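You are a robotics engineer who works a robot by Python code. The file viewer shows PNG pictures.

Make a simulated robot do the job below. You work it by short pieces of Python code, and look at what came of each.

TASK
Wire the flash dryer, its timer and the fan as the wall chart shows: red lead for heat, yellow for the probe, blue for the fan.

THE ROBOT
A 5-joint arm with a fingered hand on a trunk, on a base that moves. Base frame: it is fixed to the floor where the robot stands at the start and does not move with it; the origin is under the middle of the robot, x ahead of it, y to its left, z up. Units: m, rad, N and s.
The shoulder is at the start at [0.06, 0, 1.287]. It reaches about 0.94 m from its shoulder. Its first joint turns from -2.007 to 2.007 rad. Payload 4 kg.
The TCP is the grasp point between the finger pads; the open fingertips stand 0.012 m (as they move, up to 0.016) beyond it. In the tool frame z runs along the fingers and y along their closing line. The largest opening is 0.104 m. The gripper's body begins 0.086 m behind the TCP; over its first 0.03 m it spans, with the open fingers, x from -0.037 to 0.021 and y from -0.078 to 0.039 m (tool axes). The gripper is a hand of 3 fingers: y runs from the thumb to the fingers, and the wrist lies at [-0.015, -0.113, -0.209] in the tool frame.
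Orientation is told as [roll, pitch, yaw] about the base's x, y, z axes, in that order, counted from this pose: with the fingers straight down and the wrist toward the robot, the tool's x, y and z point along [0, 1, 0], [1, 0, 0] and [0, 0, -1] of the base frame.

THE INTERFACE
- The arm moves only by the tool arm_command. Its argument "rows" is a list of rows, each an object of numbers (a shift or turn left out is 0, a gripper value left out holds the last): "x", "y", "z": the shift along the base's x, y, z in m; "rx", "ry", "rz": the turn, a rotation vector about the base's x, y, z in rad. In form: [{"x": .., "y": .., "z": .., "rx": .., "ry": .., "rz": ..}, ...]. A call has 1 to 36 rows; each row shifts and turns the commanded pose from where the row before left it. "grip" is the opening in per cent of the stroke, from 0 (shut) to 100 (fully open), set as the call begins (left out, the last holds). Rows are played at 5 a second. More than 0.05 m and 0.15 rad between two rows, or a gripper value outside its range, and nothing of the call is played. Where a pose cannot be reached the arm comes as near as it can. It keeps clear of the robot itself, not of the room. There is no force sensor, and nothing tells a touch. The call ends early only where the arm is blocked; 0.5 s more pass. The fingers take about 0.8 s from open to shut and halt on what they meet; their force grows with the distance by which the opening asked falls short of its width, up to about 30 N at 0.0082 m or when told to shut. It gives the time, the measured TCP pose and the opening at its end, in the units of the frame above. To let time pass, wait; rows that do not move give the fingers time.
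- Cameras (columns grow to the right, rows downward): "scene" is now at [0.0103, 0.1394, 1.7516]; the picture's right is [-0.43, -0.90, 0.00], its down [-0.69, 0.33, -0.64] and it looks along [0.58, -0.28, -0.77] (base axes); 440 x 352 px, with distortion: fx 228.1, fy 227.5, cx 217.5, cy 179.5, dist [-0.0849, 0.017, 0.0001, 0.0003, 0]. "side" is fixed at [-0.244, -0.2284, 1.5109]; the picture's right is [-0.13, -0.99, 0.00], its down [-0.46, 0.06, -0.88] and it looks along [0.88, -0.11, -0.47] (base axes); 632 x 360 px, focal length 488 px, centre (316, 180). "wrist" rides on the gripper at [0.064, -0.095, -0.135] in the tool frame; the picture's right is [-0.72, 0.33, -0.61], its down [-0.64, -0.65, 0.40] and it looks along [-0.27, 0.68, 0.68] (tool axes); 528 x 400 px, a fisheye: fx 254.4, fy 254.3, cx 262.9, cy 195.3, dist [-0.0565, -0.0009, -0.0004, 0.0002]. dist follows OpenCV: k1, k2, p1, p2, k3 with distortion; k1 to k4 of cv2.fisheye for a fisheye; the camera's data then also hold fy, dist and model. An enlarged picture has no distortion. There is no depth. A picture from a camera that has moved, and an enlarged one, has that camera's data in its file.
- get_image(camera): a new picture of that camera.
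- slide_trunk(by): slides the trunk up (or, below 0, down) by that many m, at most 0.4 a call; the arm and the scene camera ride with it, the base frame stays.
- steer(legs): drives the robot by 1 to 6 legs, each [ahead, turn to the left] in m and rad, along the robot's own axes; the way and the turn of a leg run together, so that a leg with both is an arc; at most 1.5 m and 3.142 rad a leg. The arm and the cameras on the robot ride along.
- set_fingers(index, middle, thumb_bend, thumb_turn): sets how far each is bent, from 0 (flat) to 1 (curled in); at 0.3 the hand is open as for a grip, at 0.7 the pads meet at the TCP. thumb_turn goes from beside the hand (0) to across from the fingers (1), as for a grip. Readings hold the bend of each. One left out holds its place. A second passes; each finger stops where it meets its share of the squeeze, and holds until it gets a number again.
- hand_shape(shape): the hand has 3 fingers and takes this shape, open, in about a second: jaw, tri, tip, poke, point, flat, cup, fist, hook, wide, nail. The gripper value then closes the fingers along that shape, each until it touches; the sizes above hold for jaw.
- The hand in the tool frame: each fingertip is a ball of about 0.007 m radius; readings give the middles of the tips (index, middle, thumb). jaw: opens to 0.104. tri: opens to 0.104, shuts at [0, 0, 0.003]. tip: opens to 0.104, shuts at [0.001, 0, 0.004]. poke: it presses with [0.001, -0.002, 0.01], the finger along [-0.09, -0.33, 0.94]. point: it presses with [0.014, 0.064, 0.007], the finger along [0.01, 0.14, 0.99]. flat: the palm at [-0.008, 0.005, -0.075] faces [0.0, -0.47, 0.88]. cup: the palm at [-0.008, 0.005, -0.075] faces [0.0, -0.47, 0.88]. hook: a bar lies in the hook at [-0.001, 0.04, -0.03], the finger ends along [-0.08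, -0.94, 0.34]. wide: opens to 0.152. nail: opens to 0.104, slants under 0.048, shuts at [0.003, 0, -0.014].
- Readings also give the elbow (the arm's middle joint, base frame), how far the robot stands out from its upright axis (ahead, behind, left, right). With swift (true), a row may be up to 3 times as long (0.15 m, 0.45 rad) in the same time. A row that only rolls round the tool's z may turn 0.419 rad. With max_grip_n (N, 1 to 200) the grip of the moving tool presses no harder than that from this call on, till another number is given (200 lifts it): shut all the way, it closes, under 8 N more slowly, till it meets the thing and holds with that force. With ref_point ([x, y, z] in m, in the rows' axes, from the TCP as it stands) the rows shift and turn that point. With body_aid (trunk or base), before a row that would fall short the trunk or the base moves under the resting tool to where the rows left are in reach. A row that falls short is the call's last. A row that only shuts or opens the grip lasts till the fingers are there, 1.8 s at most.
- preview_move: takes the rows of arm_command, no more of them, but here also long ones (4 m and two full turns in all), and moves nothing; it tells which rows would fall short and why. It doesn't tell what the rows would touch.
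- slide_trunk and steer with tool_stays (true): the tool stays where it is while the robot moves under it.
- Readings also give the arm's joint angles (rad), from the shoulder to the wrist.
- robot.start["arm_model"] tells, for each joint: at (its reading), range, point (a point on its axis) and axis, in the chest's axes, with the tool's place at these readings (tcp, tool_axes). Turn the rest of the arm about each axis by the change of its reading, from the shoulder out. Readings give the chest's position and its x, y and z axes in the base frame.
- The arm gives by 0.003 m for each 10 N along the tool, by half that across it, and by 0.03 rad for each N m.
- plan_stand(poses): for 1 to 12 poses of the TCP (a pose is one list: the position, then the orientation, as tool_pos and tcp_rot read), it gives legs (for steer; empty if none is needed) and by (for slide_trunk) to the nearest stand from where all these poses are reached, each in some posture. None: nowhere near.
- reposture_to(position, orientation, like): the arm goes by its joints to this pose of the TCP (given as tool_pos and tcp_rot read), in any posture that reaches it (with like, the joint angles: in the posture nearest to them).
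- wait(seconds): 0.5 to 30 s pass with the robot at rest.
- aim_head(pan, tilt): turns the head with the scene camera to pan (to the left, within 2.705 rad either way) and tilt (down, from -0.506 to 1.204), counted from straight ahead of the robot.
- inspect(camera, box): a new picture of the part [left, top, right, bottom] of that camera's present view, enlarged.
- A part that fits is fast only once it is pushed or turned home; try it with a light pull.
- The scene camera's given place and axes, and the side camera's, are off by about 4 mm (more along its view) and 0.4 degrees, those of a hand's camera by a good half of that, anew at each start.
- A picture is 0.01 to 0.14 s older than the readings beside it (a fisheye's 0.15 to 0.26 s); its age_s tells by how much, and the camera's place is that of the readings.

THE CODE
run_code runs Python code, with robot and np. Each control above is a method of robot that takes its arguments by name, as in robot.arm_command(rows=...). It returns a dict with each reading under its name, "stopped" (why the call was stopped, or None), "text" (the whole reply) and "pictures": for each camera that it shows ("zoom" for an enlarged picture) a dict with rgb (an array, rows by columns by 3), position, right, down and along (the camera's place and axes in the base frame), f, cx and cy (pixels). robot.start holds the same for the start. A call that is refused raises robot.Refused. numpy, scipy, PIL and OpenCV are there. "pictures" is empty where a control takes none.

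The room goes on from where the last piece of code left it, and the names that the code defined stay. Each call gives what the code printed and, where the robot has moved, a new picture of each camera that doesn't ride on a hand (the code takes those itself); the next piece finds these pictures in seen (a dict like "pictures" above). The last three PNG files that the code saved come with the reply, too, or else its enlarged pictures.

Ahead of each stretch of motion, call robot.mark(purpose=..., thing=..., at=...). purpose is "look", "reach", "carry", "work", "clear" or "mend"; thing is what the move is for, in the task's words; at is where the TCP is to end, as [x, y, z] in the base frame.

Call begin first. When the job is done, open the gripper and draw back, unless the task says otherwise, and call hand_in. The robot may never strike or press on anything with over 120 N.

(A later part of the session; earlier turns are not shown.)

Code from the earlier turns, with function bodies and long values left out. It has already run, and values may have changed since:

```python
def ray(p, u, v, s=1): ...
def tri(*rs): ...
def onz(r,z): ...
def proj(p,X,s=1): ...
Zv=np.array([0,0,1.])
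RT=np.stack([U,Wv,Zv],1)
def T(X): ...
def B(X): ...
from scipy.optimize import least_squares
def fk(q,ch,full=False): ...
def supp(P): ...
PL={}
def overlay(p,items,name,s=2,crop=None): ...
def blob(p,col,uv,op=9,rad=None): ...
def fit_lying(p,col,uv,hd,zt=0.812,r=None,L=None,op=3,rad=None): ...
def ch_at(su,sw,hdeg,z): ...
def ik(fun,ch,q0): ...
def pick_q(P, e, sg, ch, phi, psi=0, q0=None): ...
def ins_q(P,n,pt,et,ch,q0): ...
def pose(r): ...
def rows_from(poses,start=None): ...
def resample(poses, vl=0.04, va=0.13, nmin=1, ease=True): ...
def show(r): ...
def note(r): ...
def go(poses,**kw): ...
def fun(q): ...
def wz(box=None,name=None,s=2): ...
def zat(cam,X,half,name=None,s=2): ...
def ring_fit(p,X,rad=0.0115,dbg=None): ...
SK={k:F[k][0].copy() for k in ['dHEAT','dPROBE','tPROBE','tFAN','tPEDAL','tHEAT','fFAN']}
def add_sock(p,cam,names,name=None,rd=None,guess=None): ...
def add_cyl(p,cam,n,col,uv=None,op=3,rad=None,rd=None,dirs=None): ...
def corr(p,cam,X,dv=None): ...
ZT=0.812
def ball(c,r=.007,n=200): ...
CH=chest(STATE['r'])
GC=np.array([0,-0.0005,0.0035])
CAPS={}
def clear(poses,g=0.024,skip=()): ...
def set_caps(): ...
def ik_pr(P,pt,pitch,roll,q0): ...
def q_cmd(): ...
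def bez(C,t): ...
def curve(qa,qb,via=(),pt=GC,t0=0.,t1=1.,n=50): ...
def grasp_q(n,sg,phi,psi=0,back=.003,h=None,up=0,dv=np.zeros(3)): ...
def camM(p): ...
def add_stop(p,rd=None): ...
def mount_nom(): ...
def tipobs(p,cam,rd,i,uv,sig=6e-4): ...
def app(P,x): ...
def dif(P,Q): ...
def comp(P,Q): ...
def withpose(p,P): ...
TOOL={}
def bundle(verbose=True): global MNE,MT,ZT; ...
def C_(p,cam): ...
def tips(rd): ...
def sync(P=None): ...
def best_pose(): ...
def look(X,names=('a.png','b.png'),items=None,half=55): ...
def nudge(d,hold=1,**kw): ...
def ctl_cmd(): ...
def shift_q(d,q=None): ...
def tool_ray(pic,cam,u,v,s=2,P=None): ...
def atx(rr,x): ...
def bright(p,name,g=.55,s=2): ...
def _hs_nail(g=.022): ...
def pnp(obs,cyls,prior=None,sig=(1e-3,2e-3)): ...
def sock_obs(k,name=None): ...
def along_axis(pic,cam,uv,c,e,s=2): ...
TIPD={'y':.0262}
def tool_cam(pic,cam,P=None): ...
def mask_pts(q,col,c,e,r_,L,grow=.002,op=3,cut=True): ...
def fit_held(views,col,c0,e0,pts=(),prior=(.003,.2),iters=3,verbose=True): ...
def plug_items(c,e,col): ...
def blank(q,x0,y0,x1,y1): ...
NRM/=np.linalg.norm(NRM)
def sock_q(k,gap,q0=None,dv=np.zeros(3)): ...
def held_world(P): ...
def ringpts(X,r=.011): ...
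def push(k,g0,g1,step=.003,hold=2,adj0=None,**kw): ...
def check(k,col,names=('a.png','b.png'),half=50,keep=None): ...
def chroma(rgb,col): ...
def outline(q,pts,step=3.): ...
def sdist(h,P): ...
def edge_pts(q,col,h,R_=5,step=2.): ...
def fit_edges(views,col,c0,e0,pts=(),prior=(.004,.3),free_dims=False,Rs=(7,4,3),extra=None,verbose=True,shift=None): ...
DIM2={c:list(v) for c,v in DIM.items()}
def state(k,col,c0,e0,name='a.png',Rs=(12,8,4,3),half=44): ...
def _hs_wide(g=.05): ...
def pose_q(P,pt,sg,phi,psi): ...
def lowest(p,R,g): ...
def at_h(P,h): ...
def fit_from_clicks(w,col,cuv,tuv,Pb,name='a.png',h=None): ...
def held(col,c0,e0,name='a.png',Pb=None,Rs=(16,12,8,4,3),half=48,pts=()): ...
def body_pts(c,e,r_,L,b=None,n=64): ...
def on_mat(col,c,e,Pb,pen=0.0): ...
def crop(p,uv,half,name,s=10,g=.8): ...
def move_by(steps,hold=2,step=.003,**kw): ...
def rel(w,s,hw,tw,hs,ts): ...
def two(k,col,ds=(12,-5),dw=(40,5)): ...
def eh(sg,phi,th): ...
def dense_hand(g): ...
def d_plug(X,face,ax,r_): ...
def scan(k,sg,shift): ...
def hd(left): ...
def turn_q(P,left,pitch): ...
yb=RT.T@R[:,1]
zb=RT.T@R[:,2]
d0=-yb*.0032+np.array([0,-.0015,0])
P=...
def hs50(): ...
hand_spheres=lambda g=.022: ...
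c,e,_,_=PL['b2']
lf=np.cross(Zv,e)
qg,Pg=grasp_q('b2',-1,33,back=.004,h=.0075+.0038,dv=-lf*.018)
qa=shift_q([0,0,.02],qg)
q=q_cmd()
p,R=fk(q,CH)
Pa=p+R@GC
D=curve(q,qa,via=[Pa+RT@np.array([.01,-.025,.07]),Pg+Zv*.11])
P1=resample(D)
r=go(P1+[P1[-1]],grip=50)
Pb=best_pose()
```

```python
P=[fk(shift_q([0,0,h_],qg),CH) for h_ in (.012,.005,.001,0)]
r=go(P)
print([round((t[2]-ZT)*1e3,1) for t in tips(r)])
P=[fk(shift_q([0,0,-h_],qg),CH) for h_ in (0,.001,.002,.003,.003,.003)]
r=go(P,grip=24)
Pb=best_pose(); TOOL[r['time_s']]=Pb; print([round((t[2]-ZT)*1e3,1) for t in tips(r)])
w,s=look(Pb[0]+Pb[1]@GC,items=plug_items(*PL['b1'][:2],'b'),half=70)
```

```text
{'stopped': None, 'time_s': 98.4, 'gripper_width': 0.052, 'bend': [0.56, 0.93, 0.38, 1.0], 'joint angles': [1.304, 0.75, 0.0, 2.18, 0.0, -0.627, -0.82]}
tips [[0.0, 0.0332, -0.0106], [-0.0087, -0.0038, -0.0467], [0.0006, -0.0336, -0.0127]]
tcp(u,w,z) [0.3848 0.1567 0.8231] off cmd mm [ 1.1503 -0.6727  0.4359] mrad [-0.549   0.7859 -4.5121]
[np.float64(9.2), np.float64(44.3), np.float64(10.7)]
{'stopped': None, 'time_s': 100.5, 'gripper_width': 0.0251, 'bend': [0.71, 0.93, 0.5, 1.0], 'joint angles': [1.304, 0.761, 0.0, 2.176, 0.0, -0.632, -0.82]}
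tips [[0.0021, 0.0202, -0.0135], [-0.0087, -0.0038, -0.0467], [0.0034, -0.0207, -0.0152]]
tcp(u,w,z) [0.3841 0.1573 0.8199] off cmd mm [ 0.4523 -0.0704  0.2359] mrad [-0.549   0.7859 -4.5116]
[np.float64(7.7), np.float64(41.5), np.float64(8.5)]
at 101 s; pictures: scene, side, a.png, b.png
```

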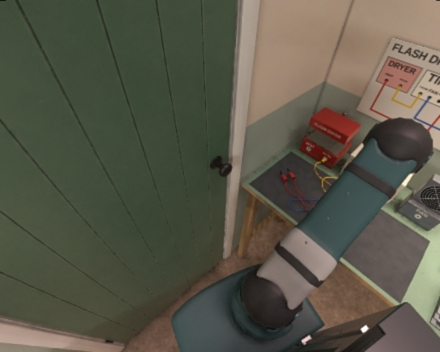

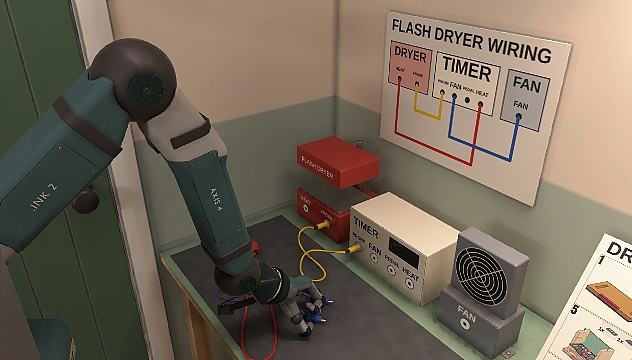

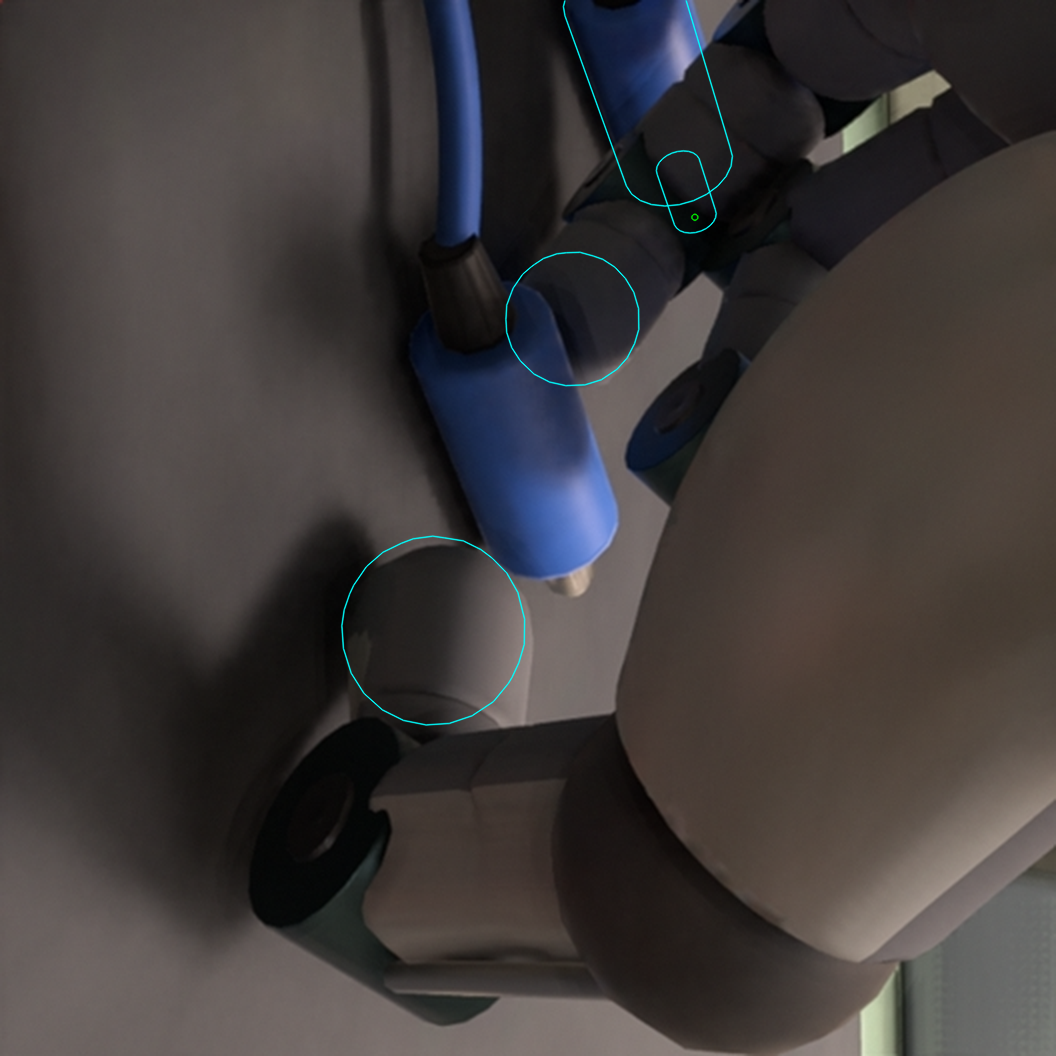

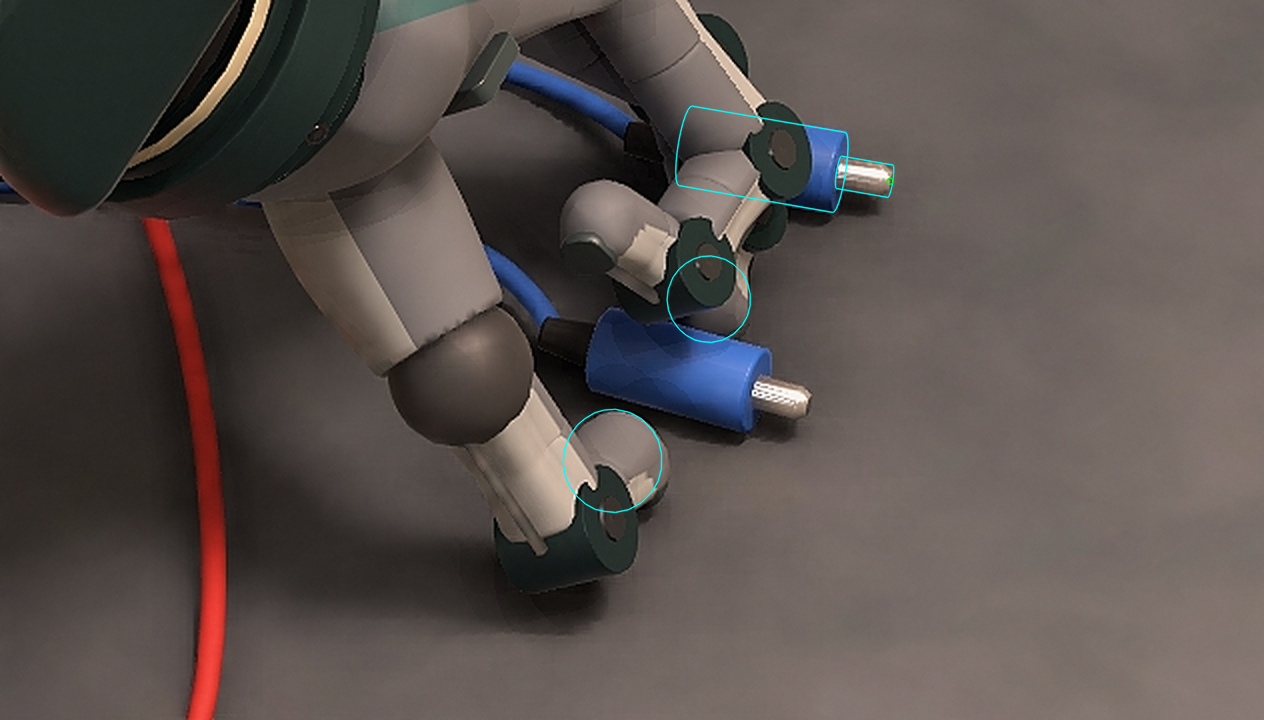

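```python
q=q_cmd(); P=[fk(shift_q([0,0,-.0005],q),CH)]*5
r=go(P,grip=0,max_grip_n=6)
Pb=best_pose(); TOOL[r['time_s']]=Pb; print([round((t[2]-ZT)*1e3,1) for t in tips(r)])
w,s=look(Pb[0]+Pb[1]@GC,half=70)
e0=eh(-1,33,0); c0=GC+e0*.004
cH,eH=fit_edges([tool_cam(w,'wrist'),tool_cam(s,'side')],'b',c0,e0,Rs=(16,12,8,4,3),shift=[1e-6,.001])
overlay(tool_cam(w,'wrist'),[body_pts(cH,eH,*DIM2['b']),cH+eH*TIPD['b']],'a.png')
print('behind centre',(cH-GC)@eH)
```

```text
{'stopped': None, 'time_s': 102.6, 'gripper_width': 0.0078, 'bend': [0.75, 0.97, 0.5, 1.0], 'joint angles': [1.302, 0.759, 0.0, 2.178, 0.0, -0.63, -0.819]}
tips [[0.0036, 0.0079, -0.0128], [-0.0092, -0.0039, -0.054], [0.0022, -0.0159, -0.0139]]
tcp(u,w,z) [0.3826 0.1566 0.8193] off cmd mm [-1.0441 -0.7419  0.1359] mrad [-1.6992  2.422  -0.5115]
[np.float64(5.9), np.float64(47.4), np.float64(7.5)]
c [ 0.0031 -0.0049 -0.0135] e [-0.8474 -0.0267  0.5303] phi 32.0 theta -1.5 tip [-0.0161 -0.0055 -0.0015] sd [0.32 0.49 0.61] [0.6 0.7] n [98, 97] med [np.float64(0.19), np.float64(0.16)] shift [-0.  -0.   2.5  1. ] 
behind centre 0.00010003373449250041
at 103 s; pictures: scene, side, b.png, a.png
```

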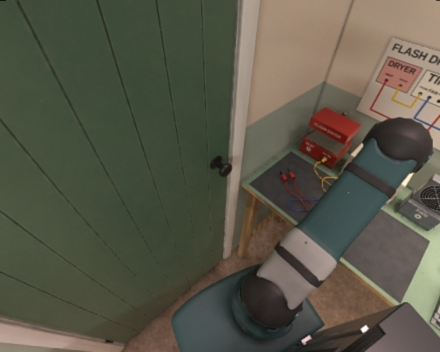

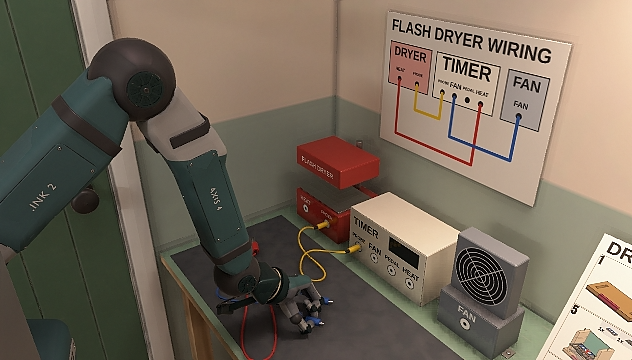

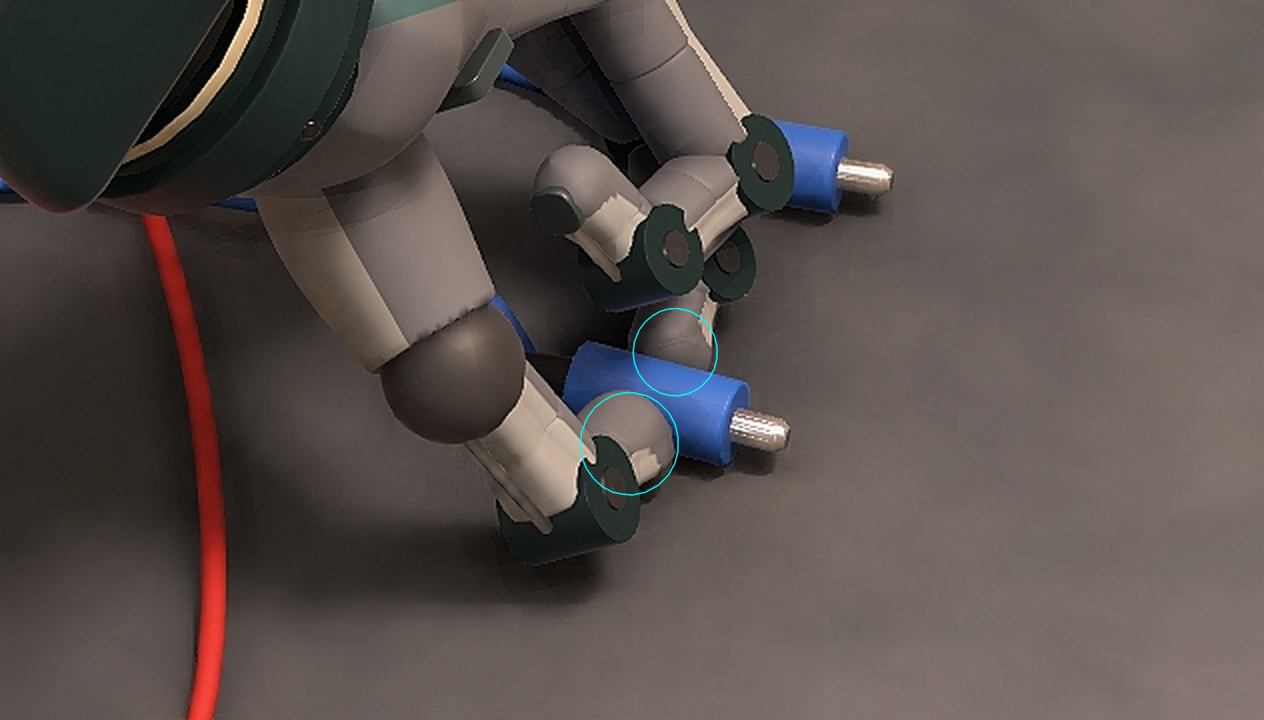

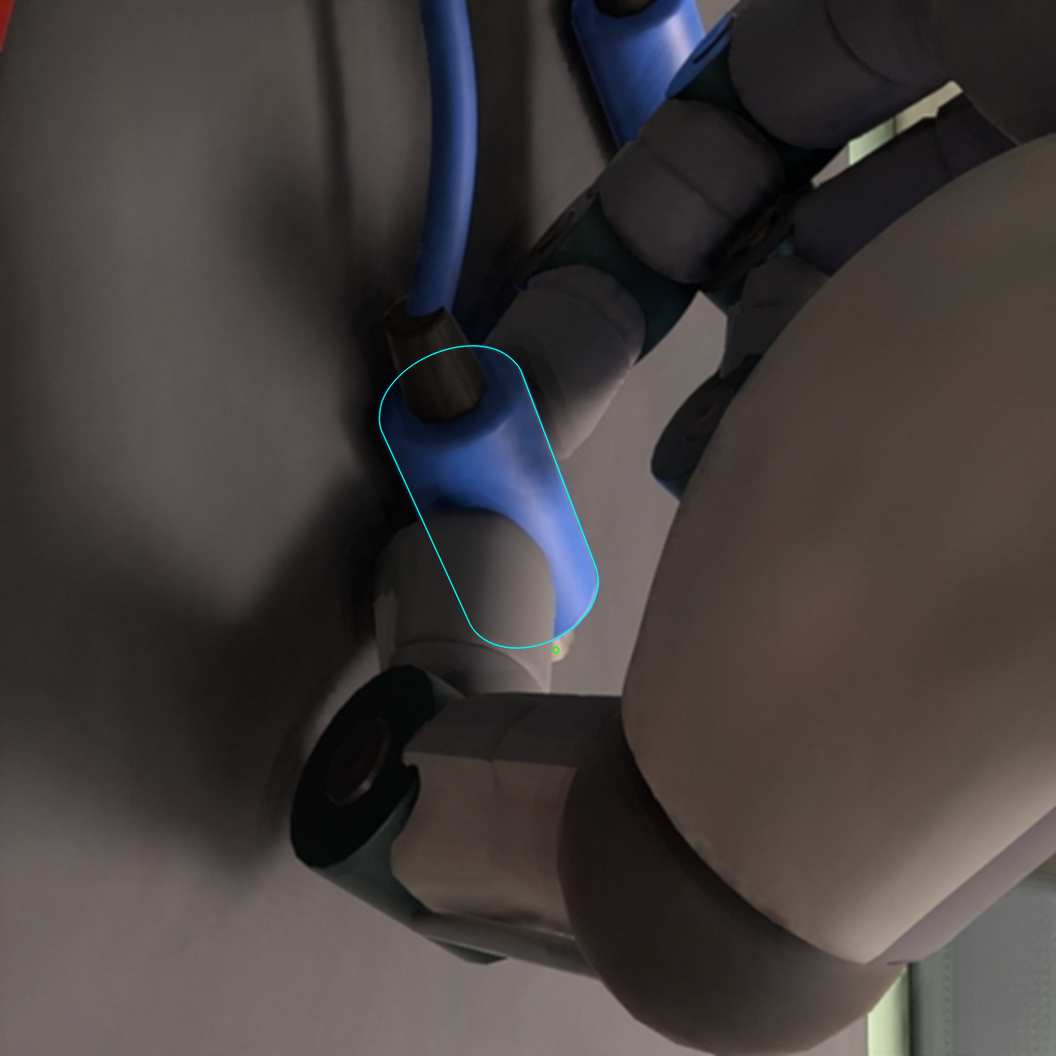

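```python
def turn_path(Pend,left,pitch=3.5,h_end=.0145,h_air=.03):
    q=q_cmd(); p,R=fk(q,CH); Pa=p+R@GC; e=R@eH; e[2]=0; e/=np.linalg.norm(e); n=hd(left)
    qe=turn_q(at_h(Pend,h_end),left,pitch); q1=shift_q([0,0,.016],q)
    nb=RT.T@n; q2=shift_q(nb*.003+np.array([0,0,.008]),qe); P2=at_h(Pend,h_end+.008)+n*.003
    D=curve(q1,q2,via=[at_h(Pa+e*.05,h_air+.014),at_h(P2-n*.02,h_air+.024)])
    P=[fk(shift_q([0,0,.008],q),CH),fk(q1,CH)]+resample(D)
    P+=[fk(shift_q(nb*.0015+np.array([0,0,.003]),qe),CH),fk(qe,CH)]
    print(len(P),'pin height',[round((p+R@(cH+eH*TIPD['b']))[2]*1e3-ZT*1e3) for p,R in P]); print('pinch',[T(p+R@GC).round(3).tolist() for p,R in P[::3]])
    return P,qe
P2,qe=turn_path(B([.50,.20,0]),51)
clear(P2,.012,skip=('b2',)); clear(P2[-1:],.025,skip=('b2',)); print(qe)
print(robot.preview_move(rows=rows_from(P2))['text'])
```

```text
21 pin height [14, 22, 27, 32, 35, 38, 39, 40, 40, 39, 38, 36, 34, 31, 27, 23, 17, 11, 8, 3, 0]
pinch [[0.376, 0.151, 0.839], [0.397, 0.162, 0.855], [0.429, 0.174, 0.862], [0.457, 0.182, 0.865], [0.48, 0.189, 0.864], [0.497, 0.196, 0.858], [0.498, 0.202, 0.845]]
clearance mm (row, part): {'mat': (np.float64(4.7), 20, 2), 'b1': (np.float64(7.0), 0, 4)}
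clearance mm (row, part): {'mat': (np.float64(2.6), 0, 2)}
[ 1.4798  1.1905  0.9642  1.3453 -2.5528]
every row is in reach
fingertips at the last pose, as now bent (base frame): [[0.379, -0.405, 0.833], [0.4, -0.408, 0.872], [0.377, -0.427, 0.841]]
at 103 s; pictures: scene, side
```

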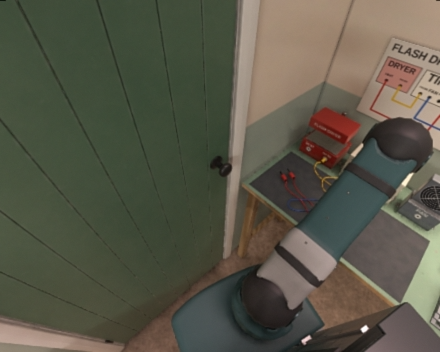

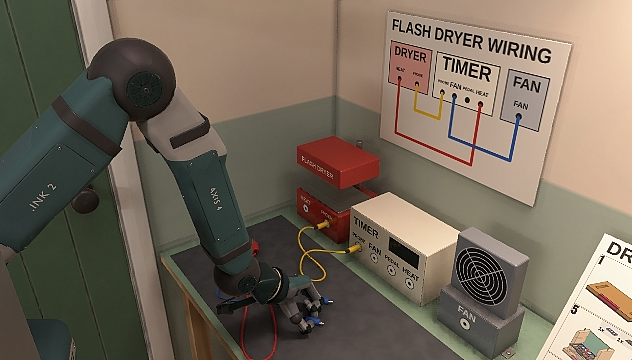

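```python
robot.mark(purpose='carry',thing='blue lead: turn the first plug for a grip that fits at the fan',at=list(map(float,P2[-1][0])))
r=go(P2+[P2[-1]])
Pb=best_pose(); TOOL[r['time_s']]=Pb; print([round((t[2]-ZT)*1e3,1) for t in tips(r)])
w,s=look(Pb[0]+Pb[1]@GC,half=70)
```

```text
{'stopped': None, 'time_s': 107.2, 'gripper_width': 0.0091, 'bend': [0.75, 0.97, 0.5, 1.0], 'joint angles': [1.48, 1.19, 0.0, 0.958, 0.0, 1.353, -2.555]}
tips [[0.0038, 0.0082, -0.0136], [-0.009, -0.0027, -0.0526], [0.0026, -0.0171, -0.0148]]
tcp(u,w,z) [0.5046 0.2022 0.8242] off cmd mm [ 1.2968 -0.3755  1.5662] mrad [-0.3976  0.4572  2.6535]
[np.float64(11.5), np.float64(48.6), np.float64(20.7)]
at 107 s; pictures: scene, side, a.png, b.png
```

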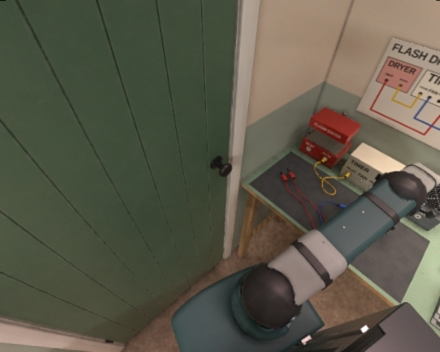

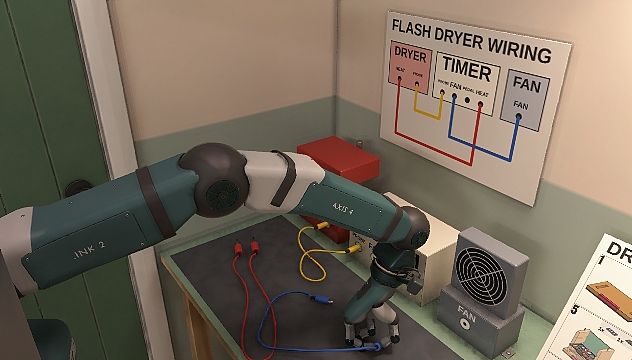

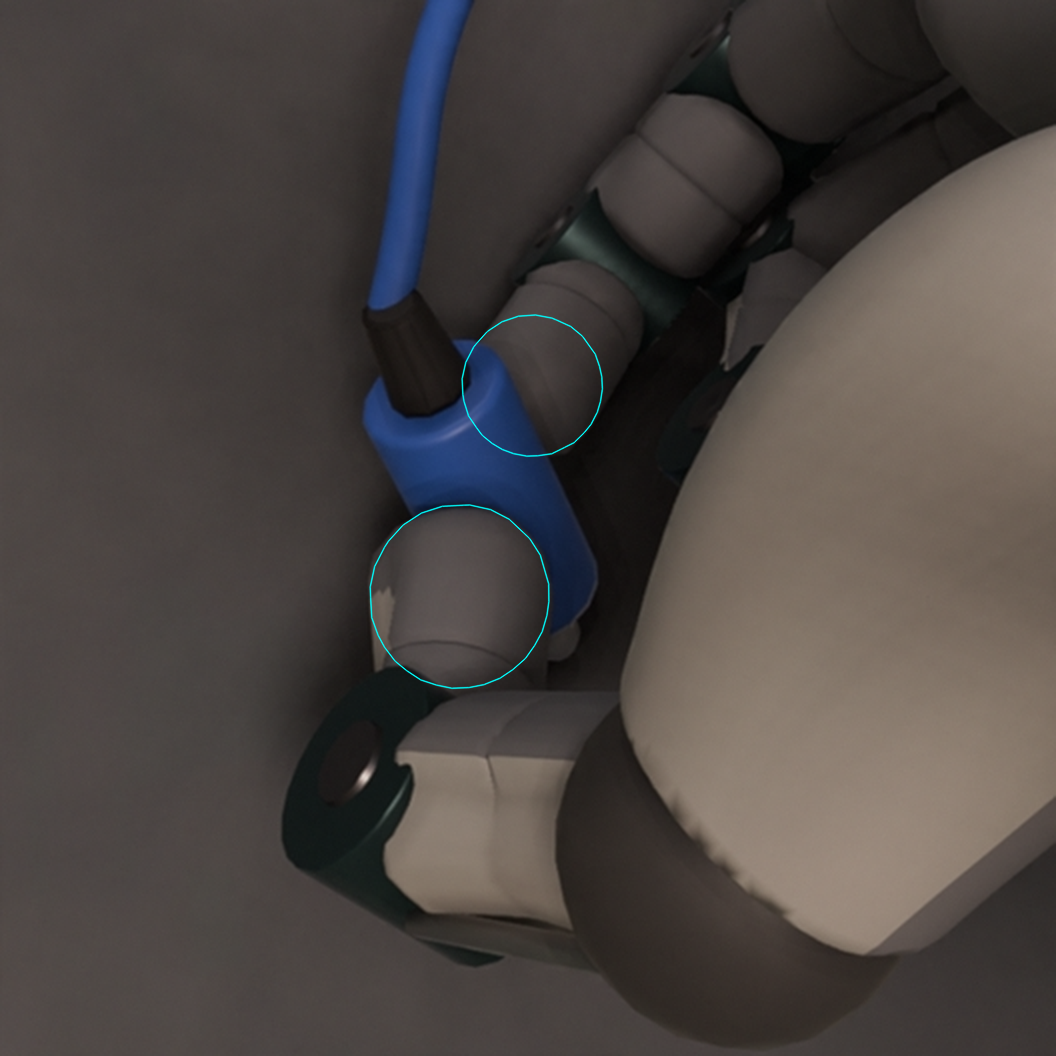

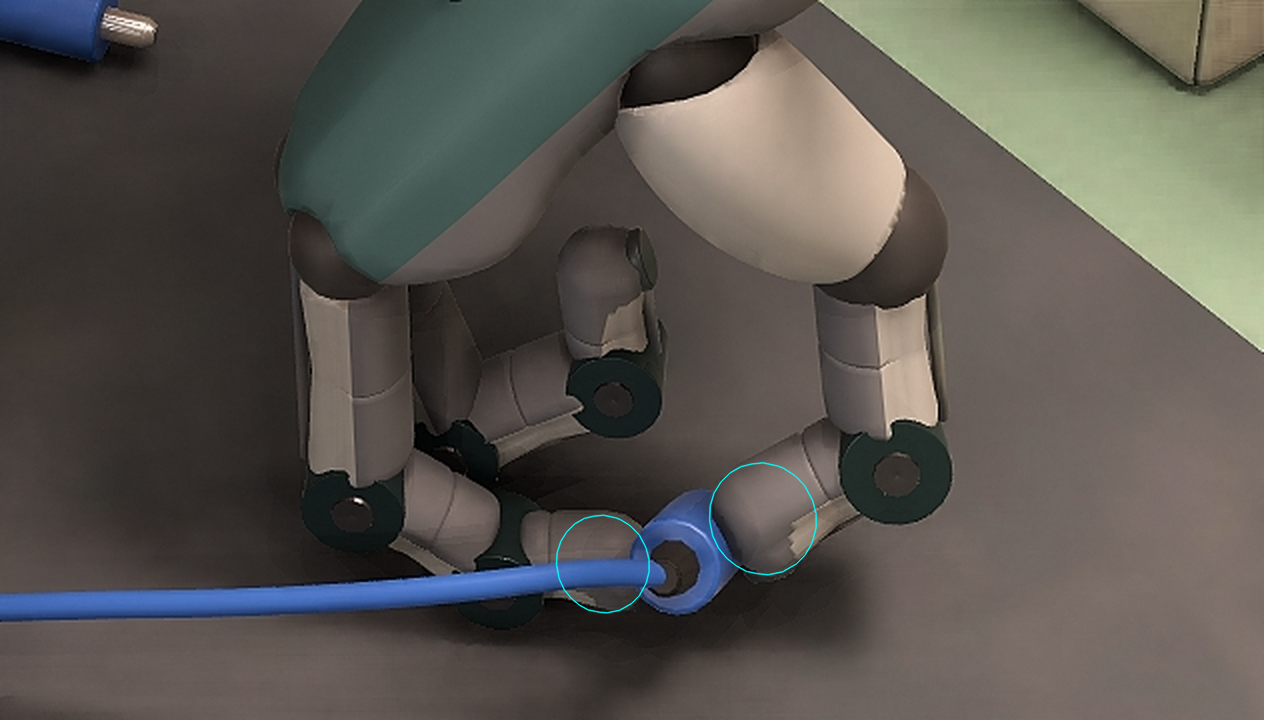

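```python
q=q_cmd(); P=[fk(shift_q(d,q),CH) for d in ([-.005,.002,.002],[-.013,.006,.003],[-.02,.009,.002],[-.021,.009,-.001],[-.020,.008,-.003])]
clear(P,.012,skip=('b2',)); clear(P[-1:],.022,skip=('b2',))
r=go(P)
print([round((t[2]-ZT)*1e3,1) for t in tips(r)])
q=q_cmd(); p,R=fk(q,CH); yb=RT.T@R[:,1]
P=[fk(shift_q(-yb*a+np.array([0,0,h_]),q),CH) for a,h_ in ((.001,0),(.002,0),(.002,0),(.002,.003),(.002,.012),(.002,.024))]
robot.mark(purpose='clear',thing='blue lead, first plug',at=list(map(float,P[-1][0])))
r=go(P,grip=24)
Pb=best_pose(); TOOL[r['time_s']]=Pb
w,s=look(at_h(Pb[0]+Pb[1]@GC,.01),half=70)
```

```text
clearance mm (row, part): {'mat': (np.float64(1.7), 4, 2)}
clearance mm (row, part): {'mat': (np.float64(0.1), 0, 2)}
{'stopped': None, 'time_s': 108.7, 'gripper_width': 0.0094, 'bend': [0.75, 0.97, 0.5, 1.0], 'joint angles': [1.445, 1.208, 0.0, 0.934, 0.0, 1.361, -2.552]}
tips [[0.0038, 0.0082, -0.0136], [-0.0089, -0.0027, -0.0538], [0.0026, -0.0171, -0.0148]]
tcp(u,w,z) [0.484  0.2102 0.8208] off cmd mm [ 0.824  -0.5015  1.1662] mrad [-0.7533 -1.6802 -3.2835]
[np.float64(8.6), np.float64(46.9), np.float64(17.9)]
{'stopped': None, 'time_s': 110.4, 'gripper_width': 0.0286, 'bend': [0.71, 0.93, 0.5, 1.0], 'joint angles': [1.445, 1.166, 0.0, 0.942, 0.0, 1.393, -2.552]}
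tips [[0.0015, 0.0209, -0.0132], [-0.0094, -0.0039, -0.0463], [0.0015, -0.0214, -0.0157]]
tcp(u,w,z) [0.484 0.211 0.846] off cmd mm [-0.335  -1.1999  1.7056] mrad [-1.7826  0.278  -0.4361]
at 110 s; pictures: scene, side, a.png, b.png
```

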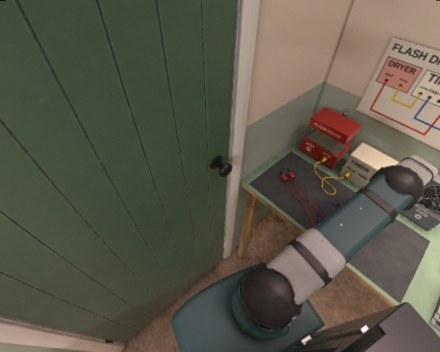

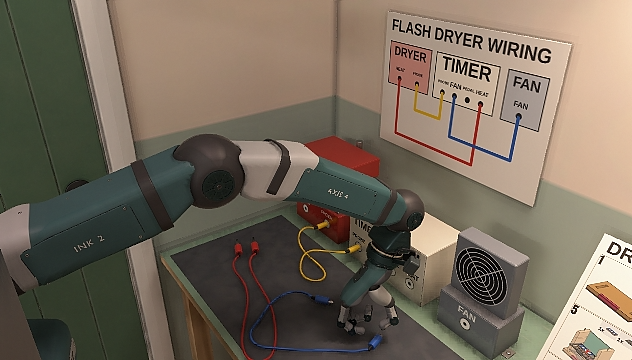

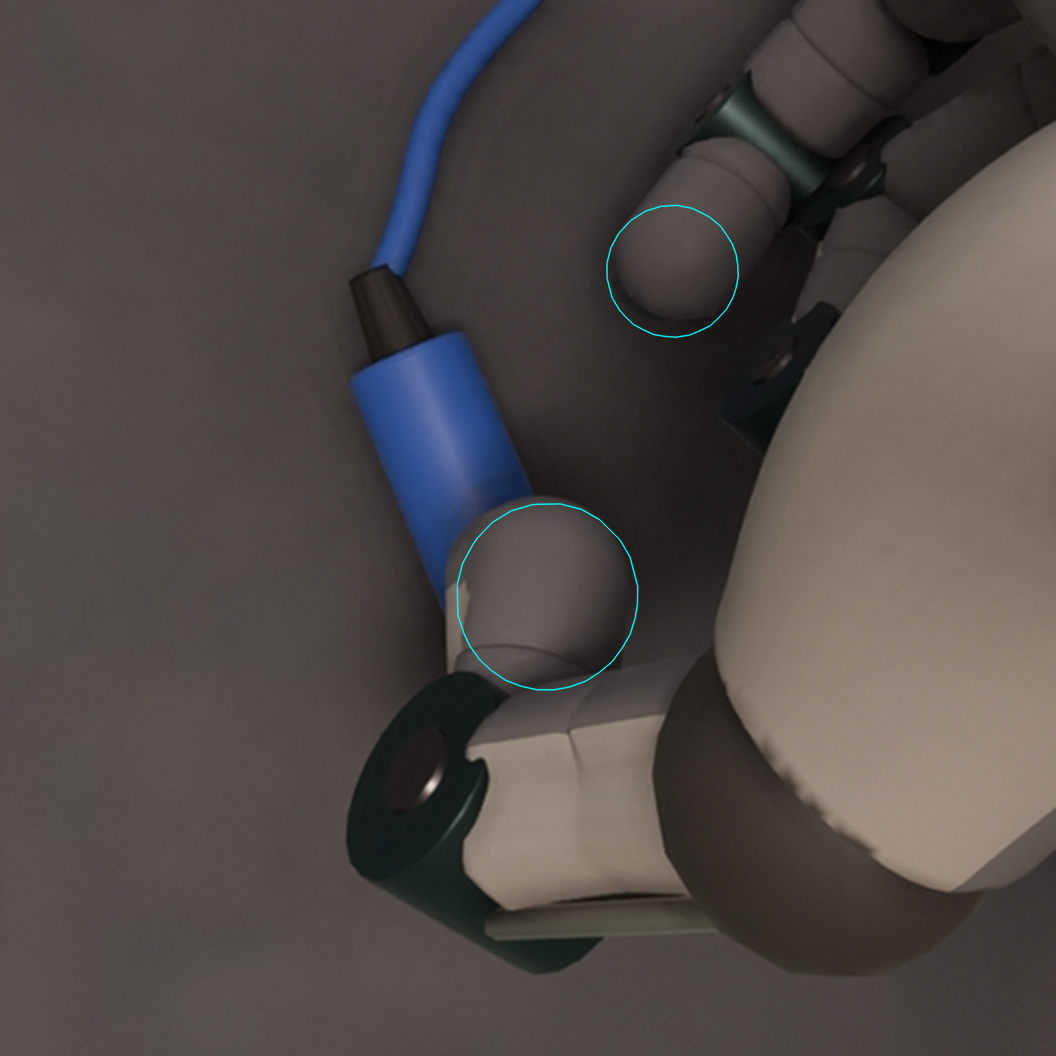

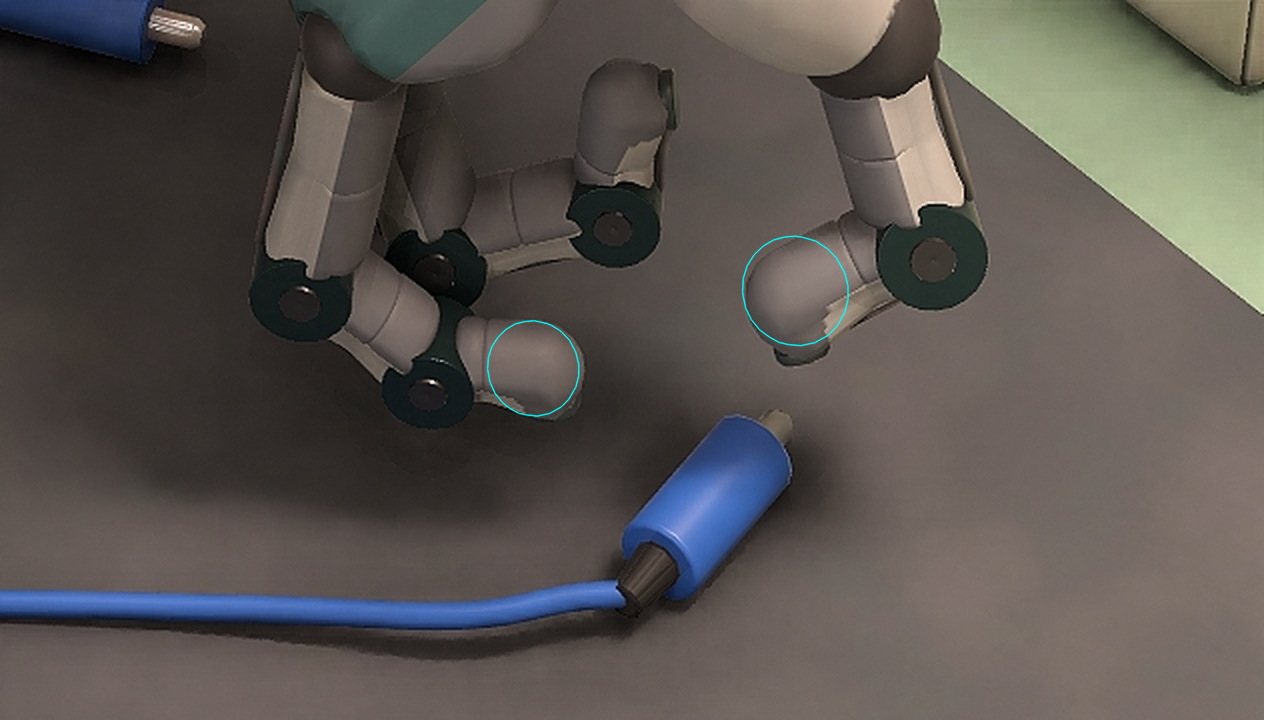

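```python
def lying(col,c,left,rad=75,name=None):
    r_,L=DIM2[col]; s=zat('side',c,53); Sc=C_(s,'side'); e=hd(left)
    f=fit_lying(Sc,col,proj(Sc,c),np.arctan2(e[1],e[0]),zt=ZT,r=r_,L=L,rad=rad); e2=f[1]*np.sign(f[1]@e); et=RT.T@e2
    d=T(f[0])-T(CH[0]+CH[1]@np.array([.06,0,0])); left=np.degrees(np.arctan2(-et[0],et[1]))
    print(T(f[0]),'left of w',left.round(1),'left of radial',(left+np.degrees(np.arctan2(d[0],d[1]))).round(1),'res',round(f[-1],2))
    if name: overlay(Sc,plug_items(f[0],e2,col),name)
    return (f[0],e2,r_,L)
Sc=C_(s,'side'); c=onz(ray(Sc,710,505,2),ZT+.007)
PL['b2']=lying('b',c,30,name='a.png'); PL['b1']=lying('b',PL['b1'][0],-50)
for phi in (28,35,42,50): print(phi,end=' '); grasp_q('b2',1,phi)
z=zat('side',B([.35,.15,ZT]),110,'b.png')
```

```text
[0.4898 0.2099 0.8295] left of w 16.5 left of radial 29.2 res 0.51
[0.341  0.1984 0.8295] left of w -55.3 left of radial -57.3 res 0.38
28 b2 q [ 1.57  0.86  1.95 -0.46  0.72] err 0.0 theta 25.7
35 b2 q [ 1.57  0.88  1.98 -0.58  0.86] err 0.0 theta 20.2
42 b2 q [ 1.57  0.91  2.01 -0.72  0.98] err 0.0 theta 15.9
50 b2 q [ 1.57  0.96  2.02 -0.88  1.1 ] err 0.0 theta 12.0
at 110 s; pictures: a.png, b.png
```

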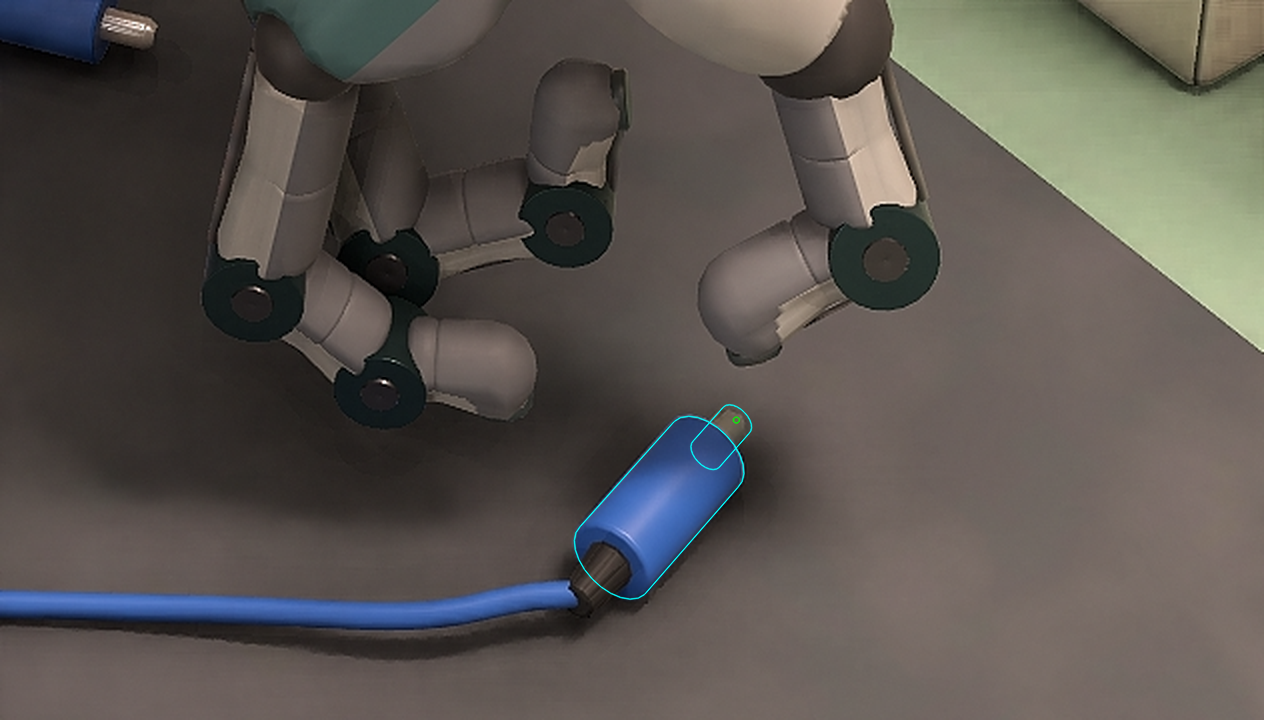

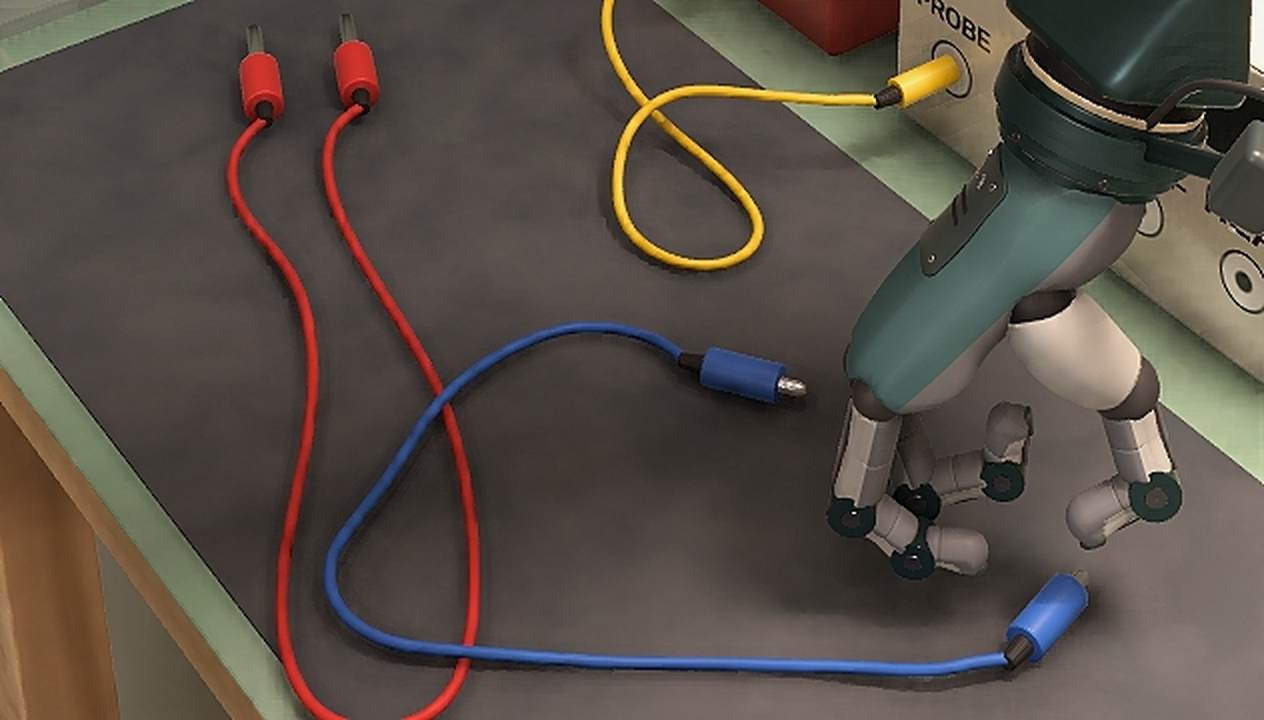

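```python
qw,qs=tool_cam(w,'wrist'),tool_cam(s,'side')
J={}
for nm,a,b in [('midDIP',(770,360),(613,228)),('idxDIP',(712,110),(428,393)),('thIP',(413,768),(933,260)),('midPIP',(850,178),(437,271))]:
    X,err=tri(ray(qw,*a,2),ray(qs,*b,2)); J[nm]=X; print(nm,(X*1e3).round(1),np.round(np.array(err)*1e3,2), 'mm/px',round(np.linalg.norm(X-qs['position'])/qs['f']/2*1e3,3))
def disc(X,r_,wd):
    t=np.linspace(0,2*np.pi,24,endpoint=False); return np.array([X+np.array([-d,r_*np.cos(a),r_*np.sin(a)]) for d in np.linspace(0,wd,6) for a in t])
overlay(qs,[disc(J['midDIP'],.0066,.013),disc(J['idxDIP'],.0066,.013),disc(J['thIP'],.0078,.016)],'a.png')
overlay(qw,[disc(J['midDIP'],.0066,.013),disc(J['idxDIP'],.0066,.013),disc(J['thIP'],.0078,.016)],'b.png')
```

```text
midDIP [ -2.1   2.8 -31.4] [0.23 0.23] mm/px 0.16
idxDIP [  8.3  36.7 -18.5] [1.08 1.08] mm/px 0.16
thIP [  8.6 -43.5 -19.8] [0.2 0.2] mm/px 0.158
midPIP [ -4.6  31.5 -30. ] [0.38 0.38] mm/px 0.161
at 110 s; pictures: a.png, b.png
```

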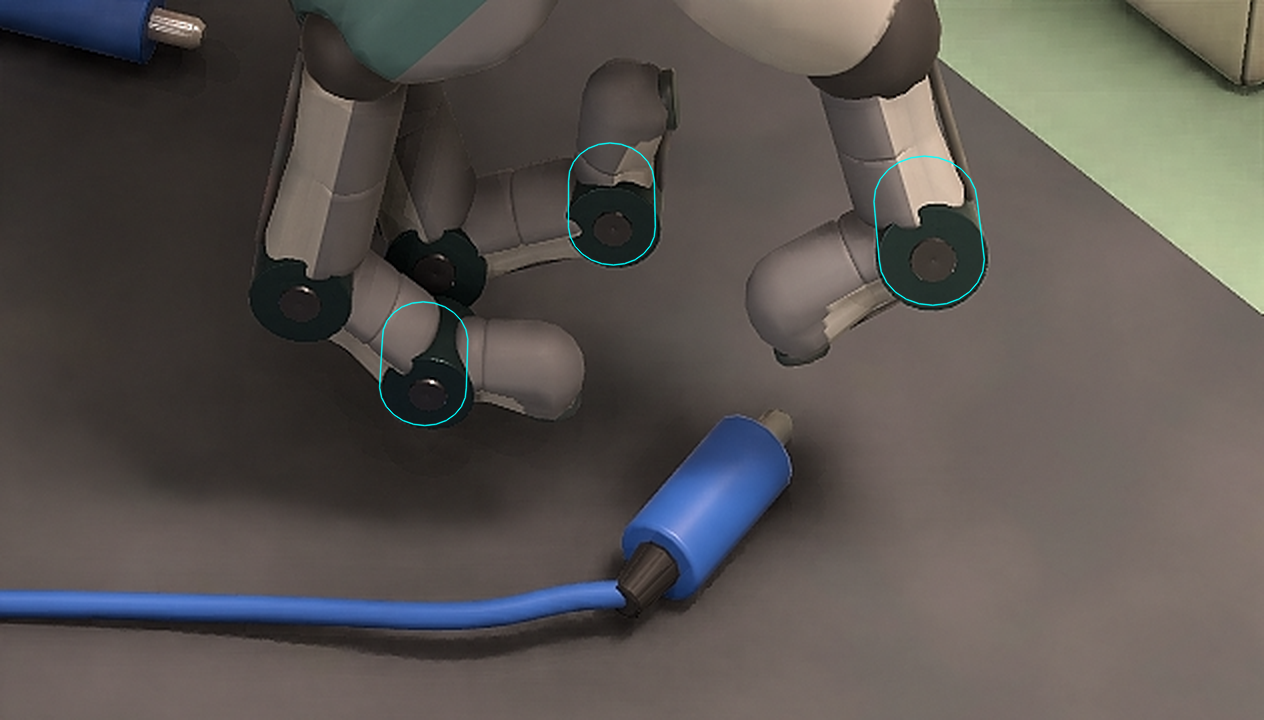

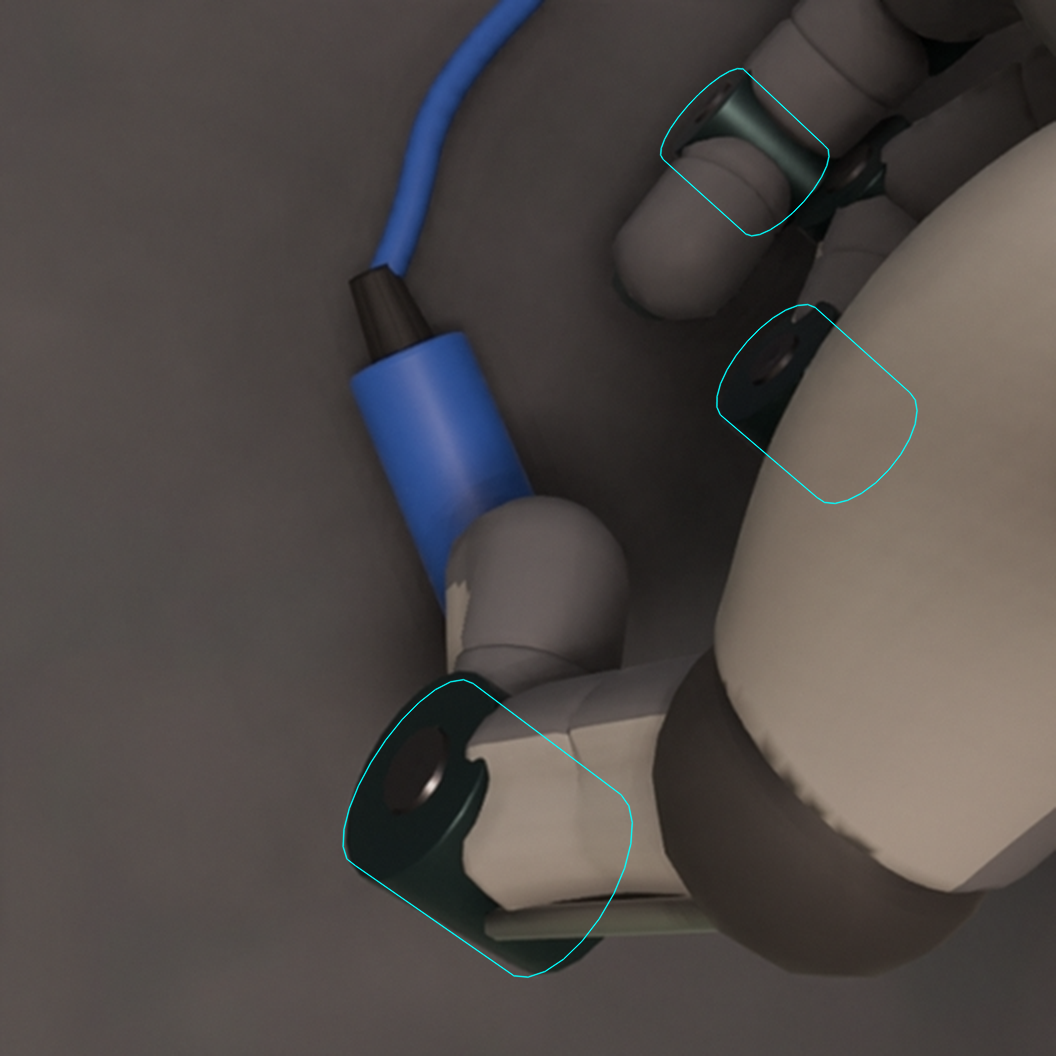

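```python
def _hs_nail(g=.022):
    h=g/2-.011; S=[((.0026,.0165+h,-.0145),.007),((.002,-.0195-h*.6,-.0155),.008),((.002,.033+h,-.0185),.0075),((.004,.042+h,-.0265),.0075),((.007,.051+h,-.034),.0085),((.011,.04,-.06),.010),((.013,.028,-.085),.013),
     ((-.0115,.0315,-.031),.0085),((-.016,.03,-.058),.010),((-.018,.028,-.085),.013),((-.0086,.0028,-.0314 if g>.015 else -.037),.0075),((-.0092,-.004,-.047),.007),
     ((.001,-.031-h*.6,-.0175),.008),((.0006,-.0425-h*.6,-.020),.009),((.002,-.046,-.05),.012),((.003,-.048,-.075),.018),((-.008,-.01,-.10),.028),((-.008,-.045,-.105),.03),((-.015,-.06,-.14),.042),((-.015,-.085,-.172),.045),((-.015,-.113,-.209),.055),
     ((.067,-.103,-.143),.019),((.04,-.09,-.15),.01)]
    return np.array([s[0] for s in S]),np.array([s[1] for s in S])
Zc=C_(z,'side')
print('blue',[T(onz(ray(Zc,*p,2),ZT+.002))[:2].round(3).tolist() for p in [(680,357),(600,327),(520,345),(445,400),(380,490),(330,570),(360,630),(470,655),(700,665),(1010,660)]])
print('yellow',[T(onz(ray(Zc,*p,2),ZT+.002))[:2].round(3).tolist() for p in [(760,235),(740,258),(700,266),(650,250),(720,165)]])
set_caps(); CAPS['y1']=(SK['tPROBE'],SK['tPROBE']-NRM*.038,.006); CAPS['y2']=(SK['dPROBE'],SK['dPROBE']-NRM*.038,.006)
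c,e,_,_=PL['b1']; lf=np.cross(Zv,e)
qg,Pg=grasp_q('b1',-1,29,back=.002,h=.0078,dv=lf*.001)
qa=shift_q([0,0,.018],qg); q=q_cmd(); p,R=fk(q,CH); Pa=p+R@GC
D=curve(q,qa,via=[Pa+Zv*.03,Pg+Zv*.07]); P1=resample(D); print(len(P1)); clear(D,.026); clear([fk(qg,CH)],.026)
def turn_q2(P,left,pitch,e_):
    n=hd(left+90); d=CH[1].T@(P-CH[0]); q0=np.array([-np.arctan2(d[1],d[0]-.06),1.,1.2,1.2,-2.7])
    return least_squares(lambda q:(lambda p,R:np.r_[p+R@GC-P,.2*((R@e_)@n),.3*(q[1:4].sum()-pitch)])(*fk(q,CH)),q0).x
for left in (55,65,72):
  for pitch in (3.4,3.5):
    q_=turn_q2(B([.36,.22,ZT+.013]),left,pitch,eh(-1,29,0)); p,R=fk(q_,CH); print(left,q_.round(2),'psi',np.degrees(np.arcsin(-R[2,1])).round(1),(RT.T@R@eh(-1,29,0)).round(2),end=' '); clear([(p,R)],.025,skip=('b1',))
```

```text
blue [[0.316, 0.189], [0.285, 0.174], [0.276, 0.145], [0.286, 0.108], [0.311, 0.067], [0.333, 0.036], [0.362, 0.031], [0.391, 0.054], [0.437, 0.111], [0.493, 0.192]]
yellow [[0.277, 0.253], [0.284, 0.239], [0.279, 0.224], [0.26, 0.214], [0.233, 0.266]]
b1 q [ 1.24  0.81  1.99 -0.46 -0.74] err 0.0 theta -0.9
17
clearance mm (row, part): {'mat': (np.float64(20.0), 0, 2), 'b1': (np.float64(12.3), 49, 1), 'b2': (np.float64(18.3), 0, 0)}
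clearance mm (row, part): {'mat': (np.float64(2.6), 0, 12), 'b1': (np.float64(4.0), 0, 1)}
55 [ 1.24  1.1   1.13  1.17 -2.7 ] psi 23.4 [-0.69  0.48 -0.54] clearance mm (row, part): {'mat': (np.float64(-5.4), 0, 2)}
55 [ 1.24  1.19  0.96  1.35 -2.65] psi 18.4 [-0.66  0.46 -0.6 ] clearance mm (row, part): {'mat': (np.float64(-2.5), 0, 2)}
65 [ 1.25  1.09  1.15  1.16 -2.87] psi 22.6 [-0.78  0.36 -0.51] clearance mm (row, part): {'mat': (np.float64(-4.9), 0, 2)}
65 [ 1.24  1.18  0.99  1.33 -2.82] psi 17.3 [-0.75  0.35 -0.56] clearance mm (row, part): {'mat': (np.float64(-1.8), 0, 2)}
72 [ 1.25  1.08  1.17  1.15 -3.  ] psi 22.3 [-0.83  0.27 -0.48] clearance mm (row, part): {'mat': (np.float64(-4.7), 0, 2)}
72 [ 1.25  1.16  1.01  1.32 -2.94] psi 16.8 [-0.81  0.26 -0.52] clearance mm (row, part): {'mat': (np.float64(-1.4), 0, 2)}
at 110 s; pictures: none, as the robot has not moved
```

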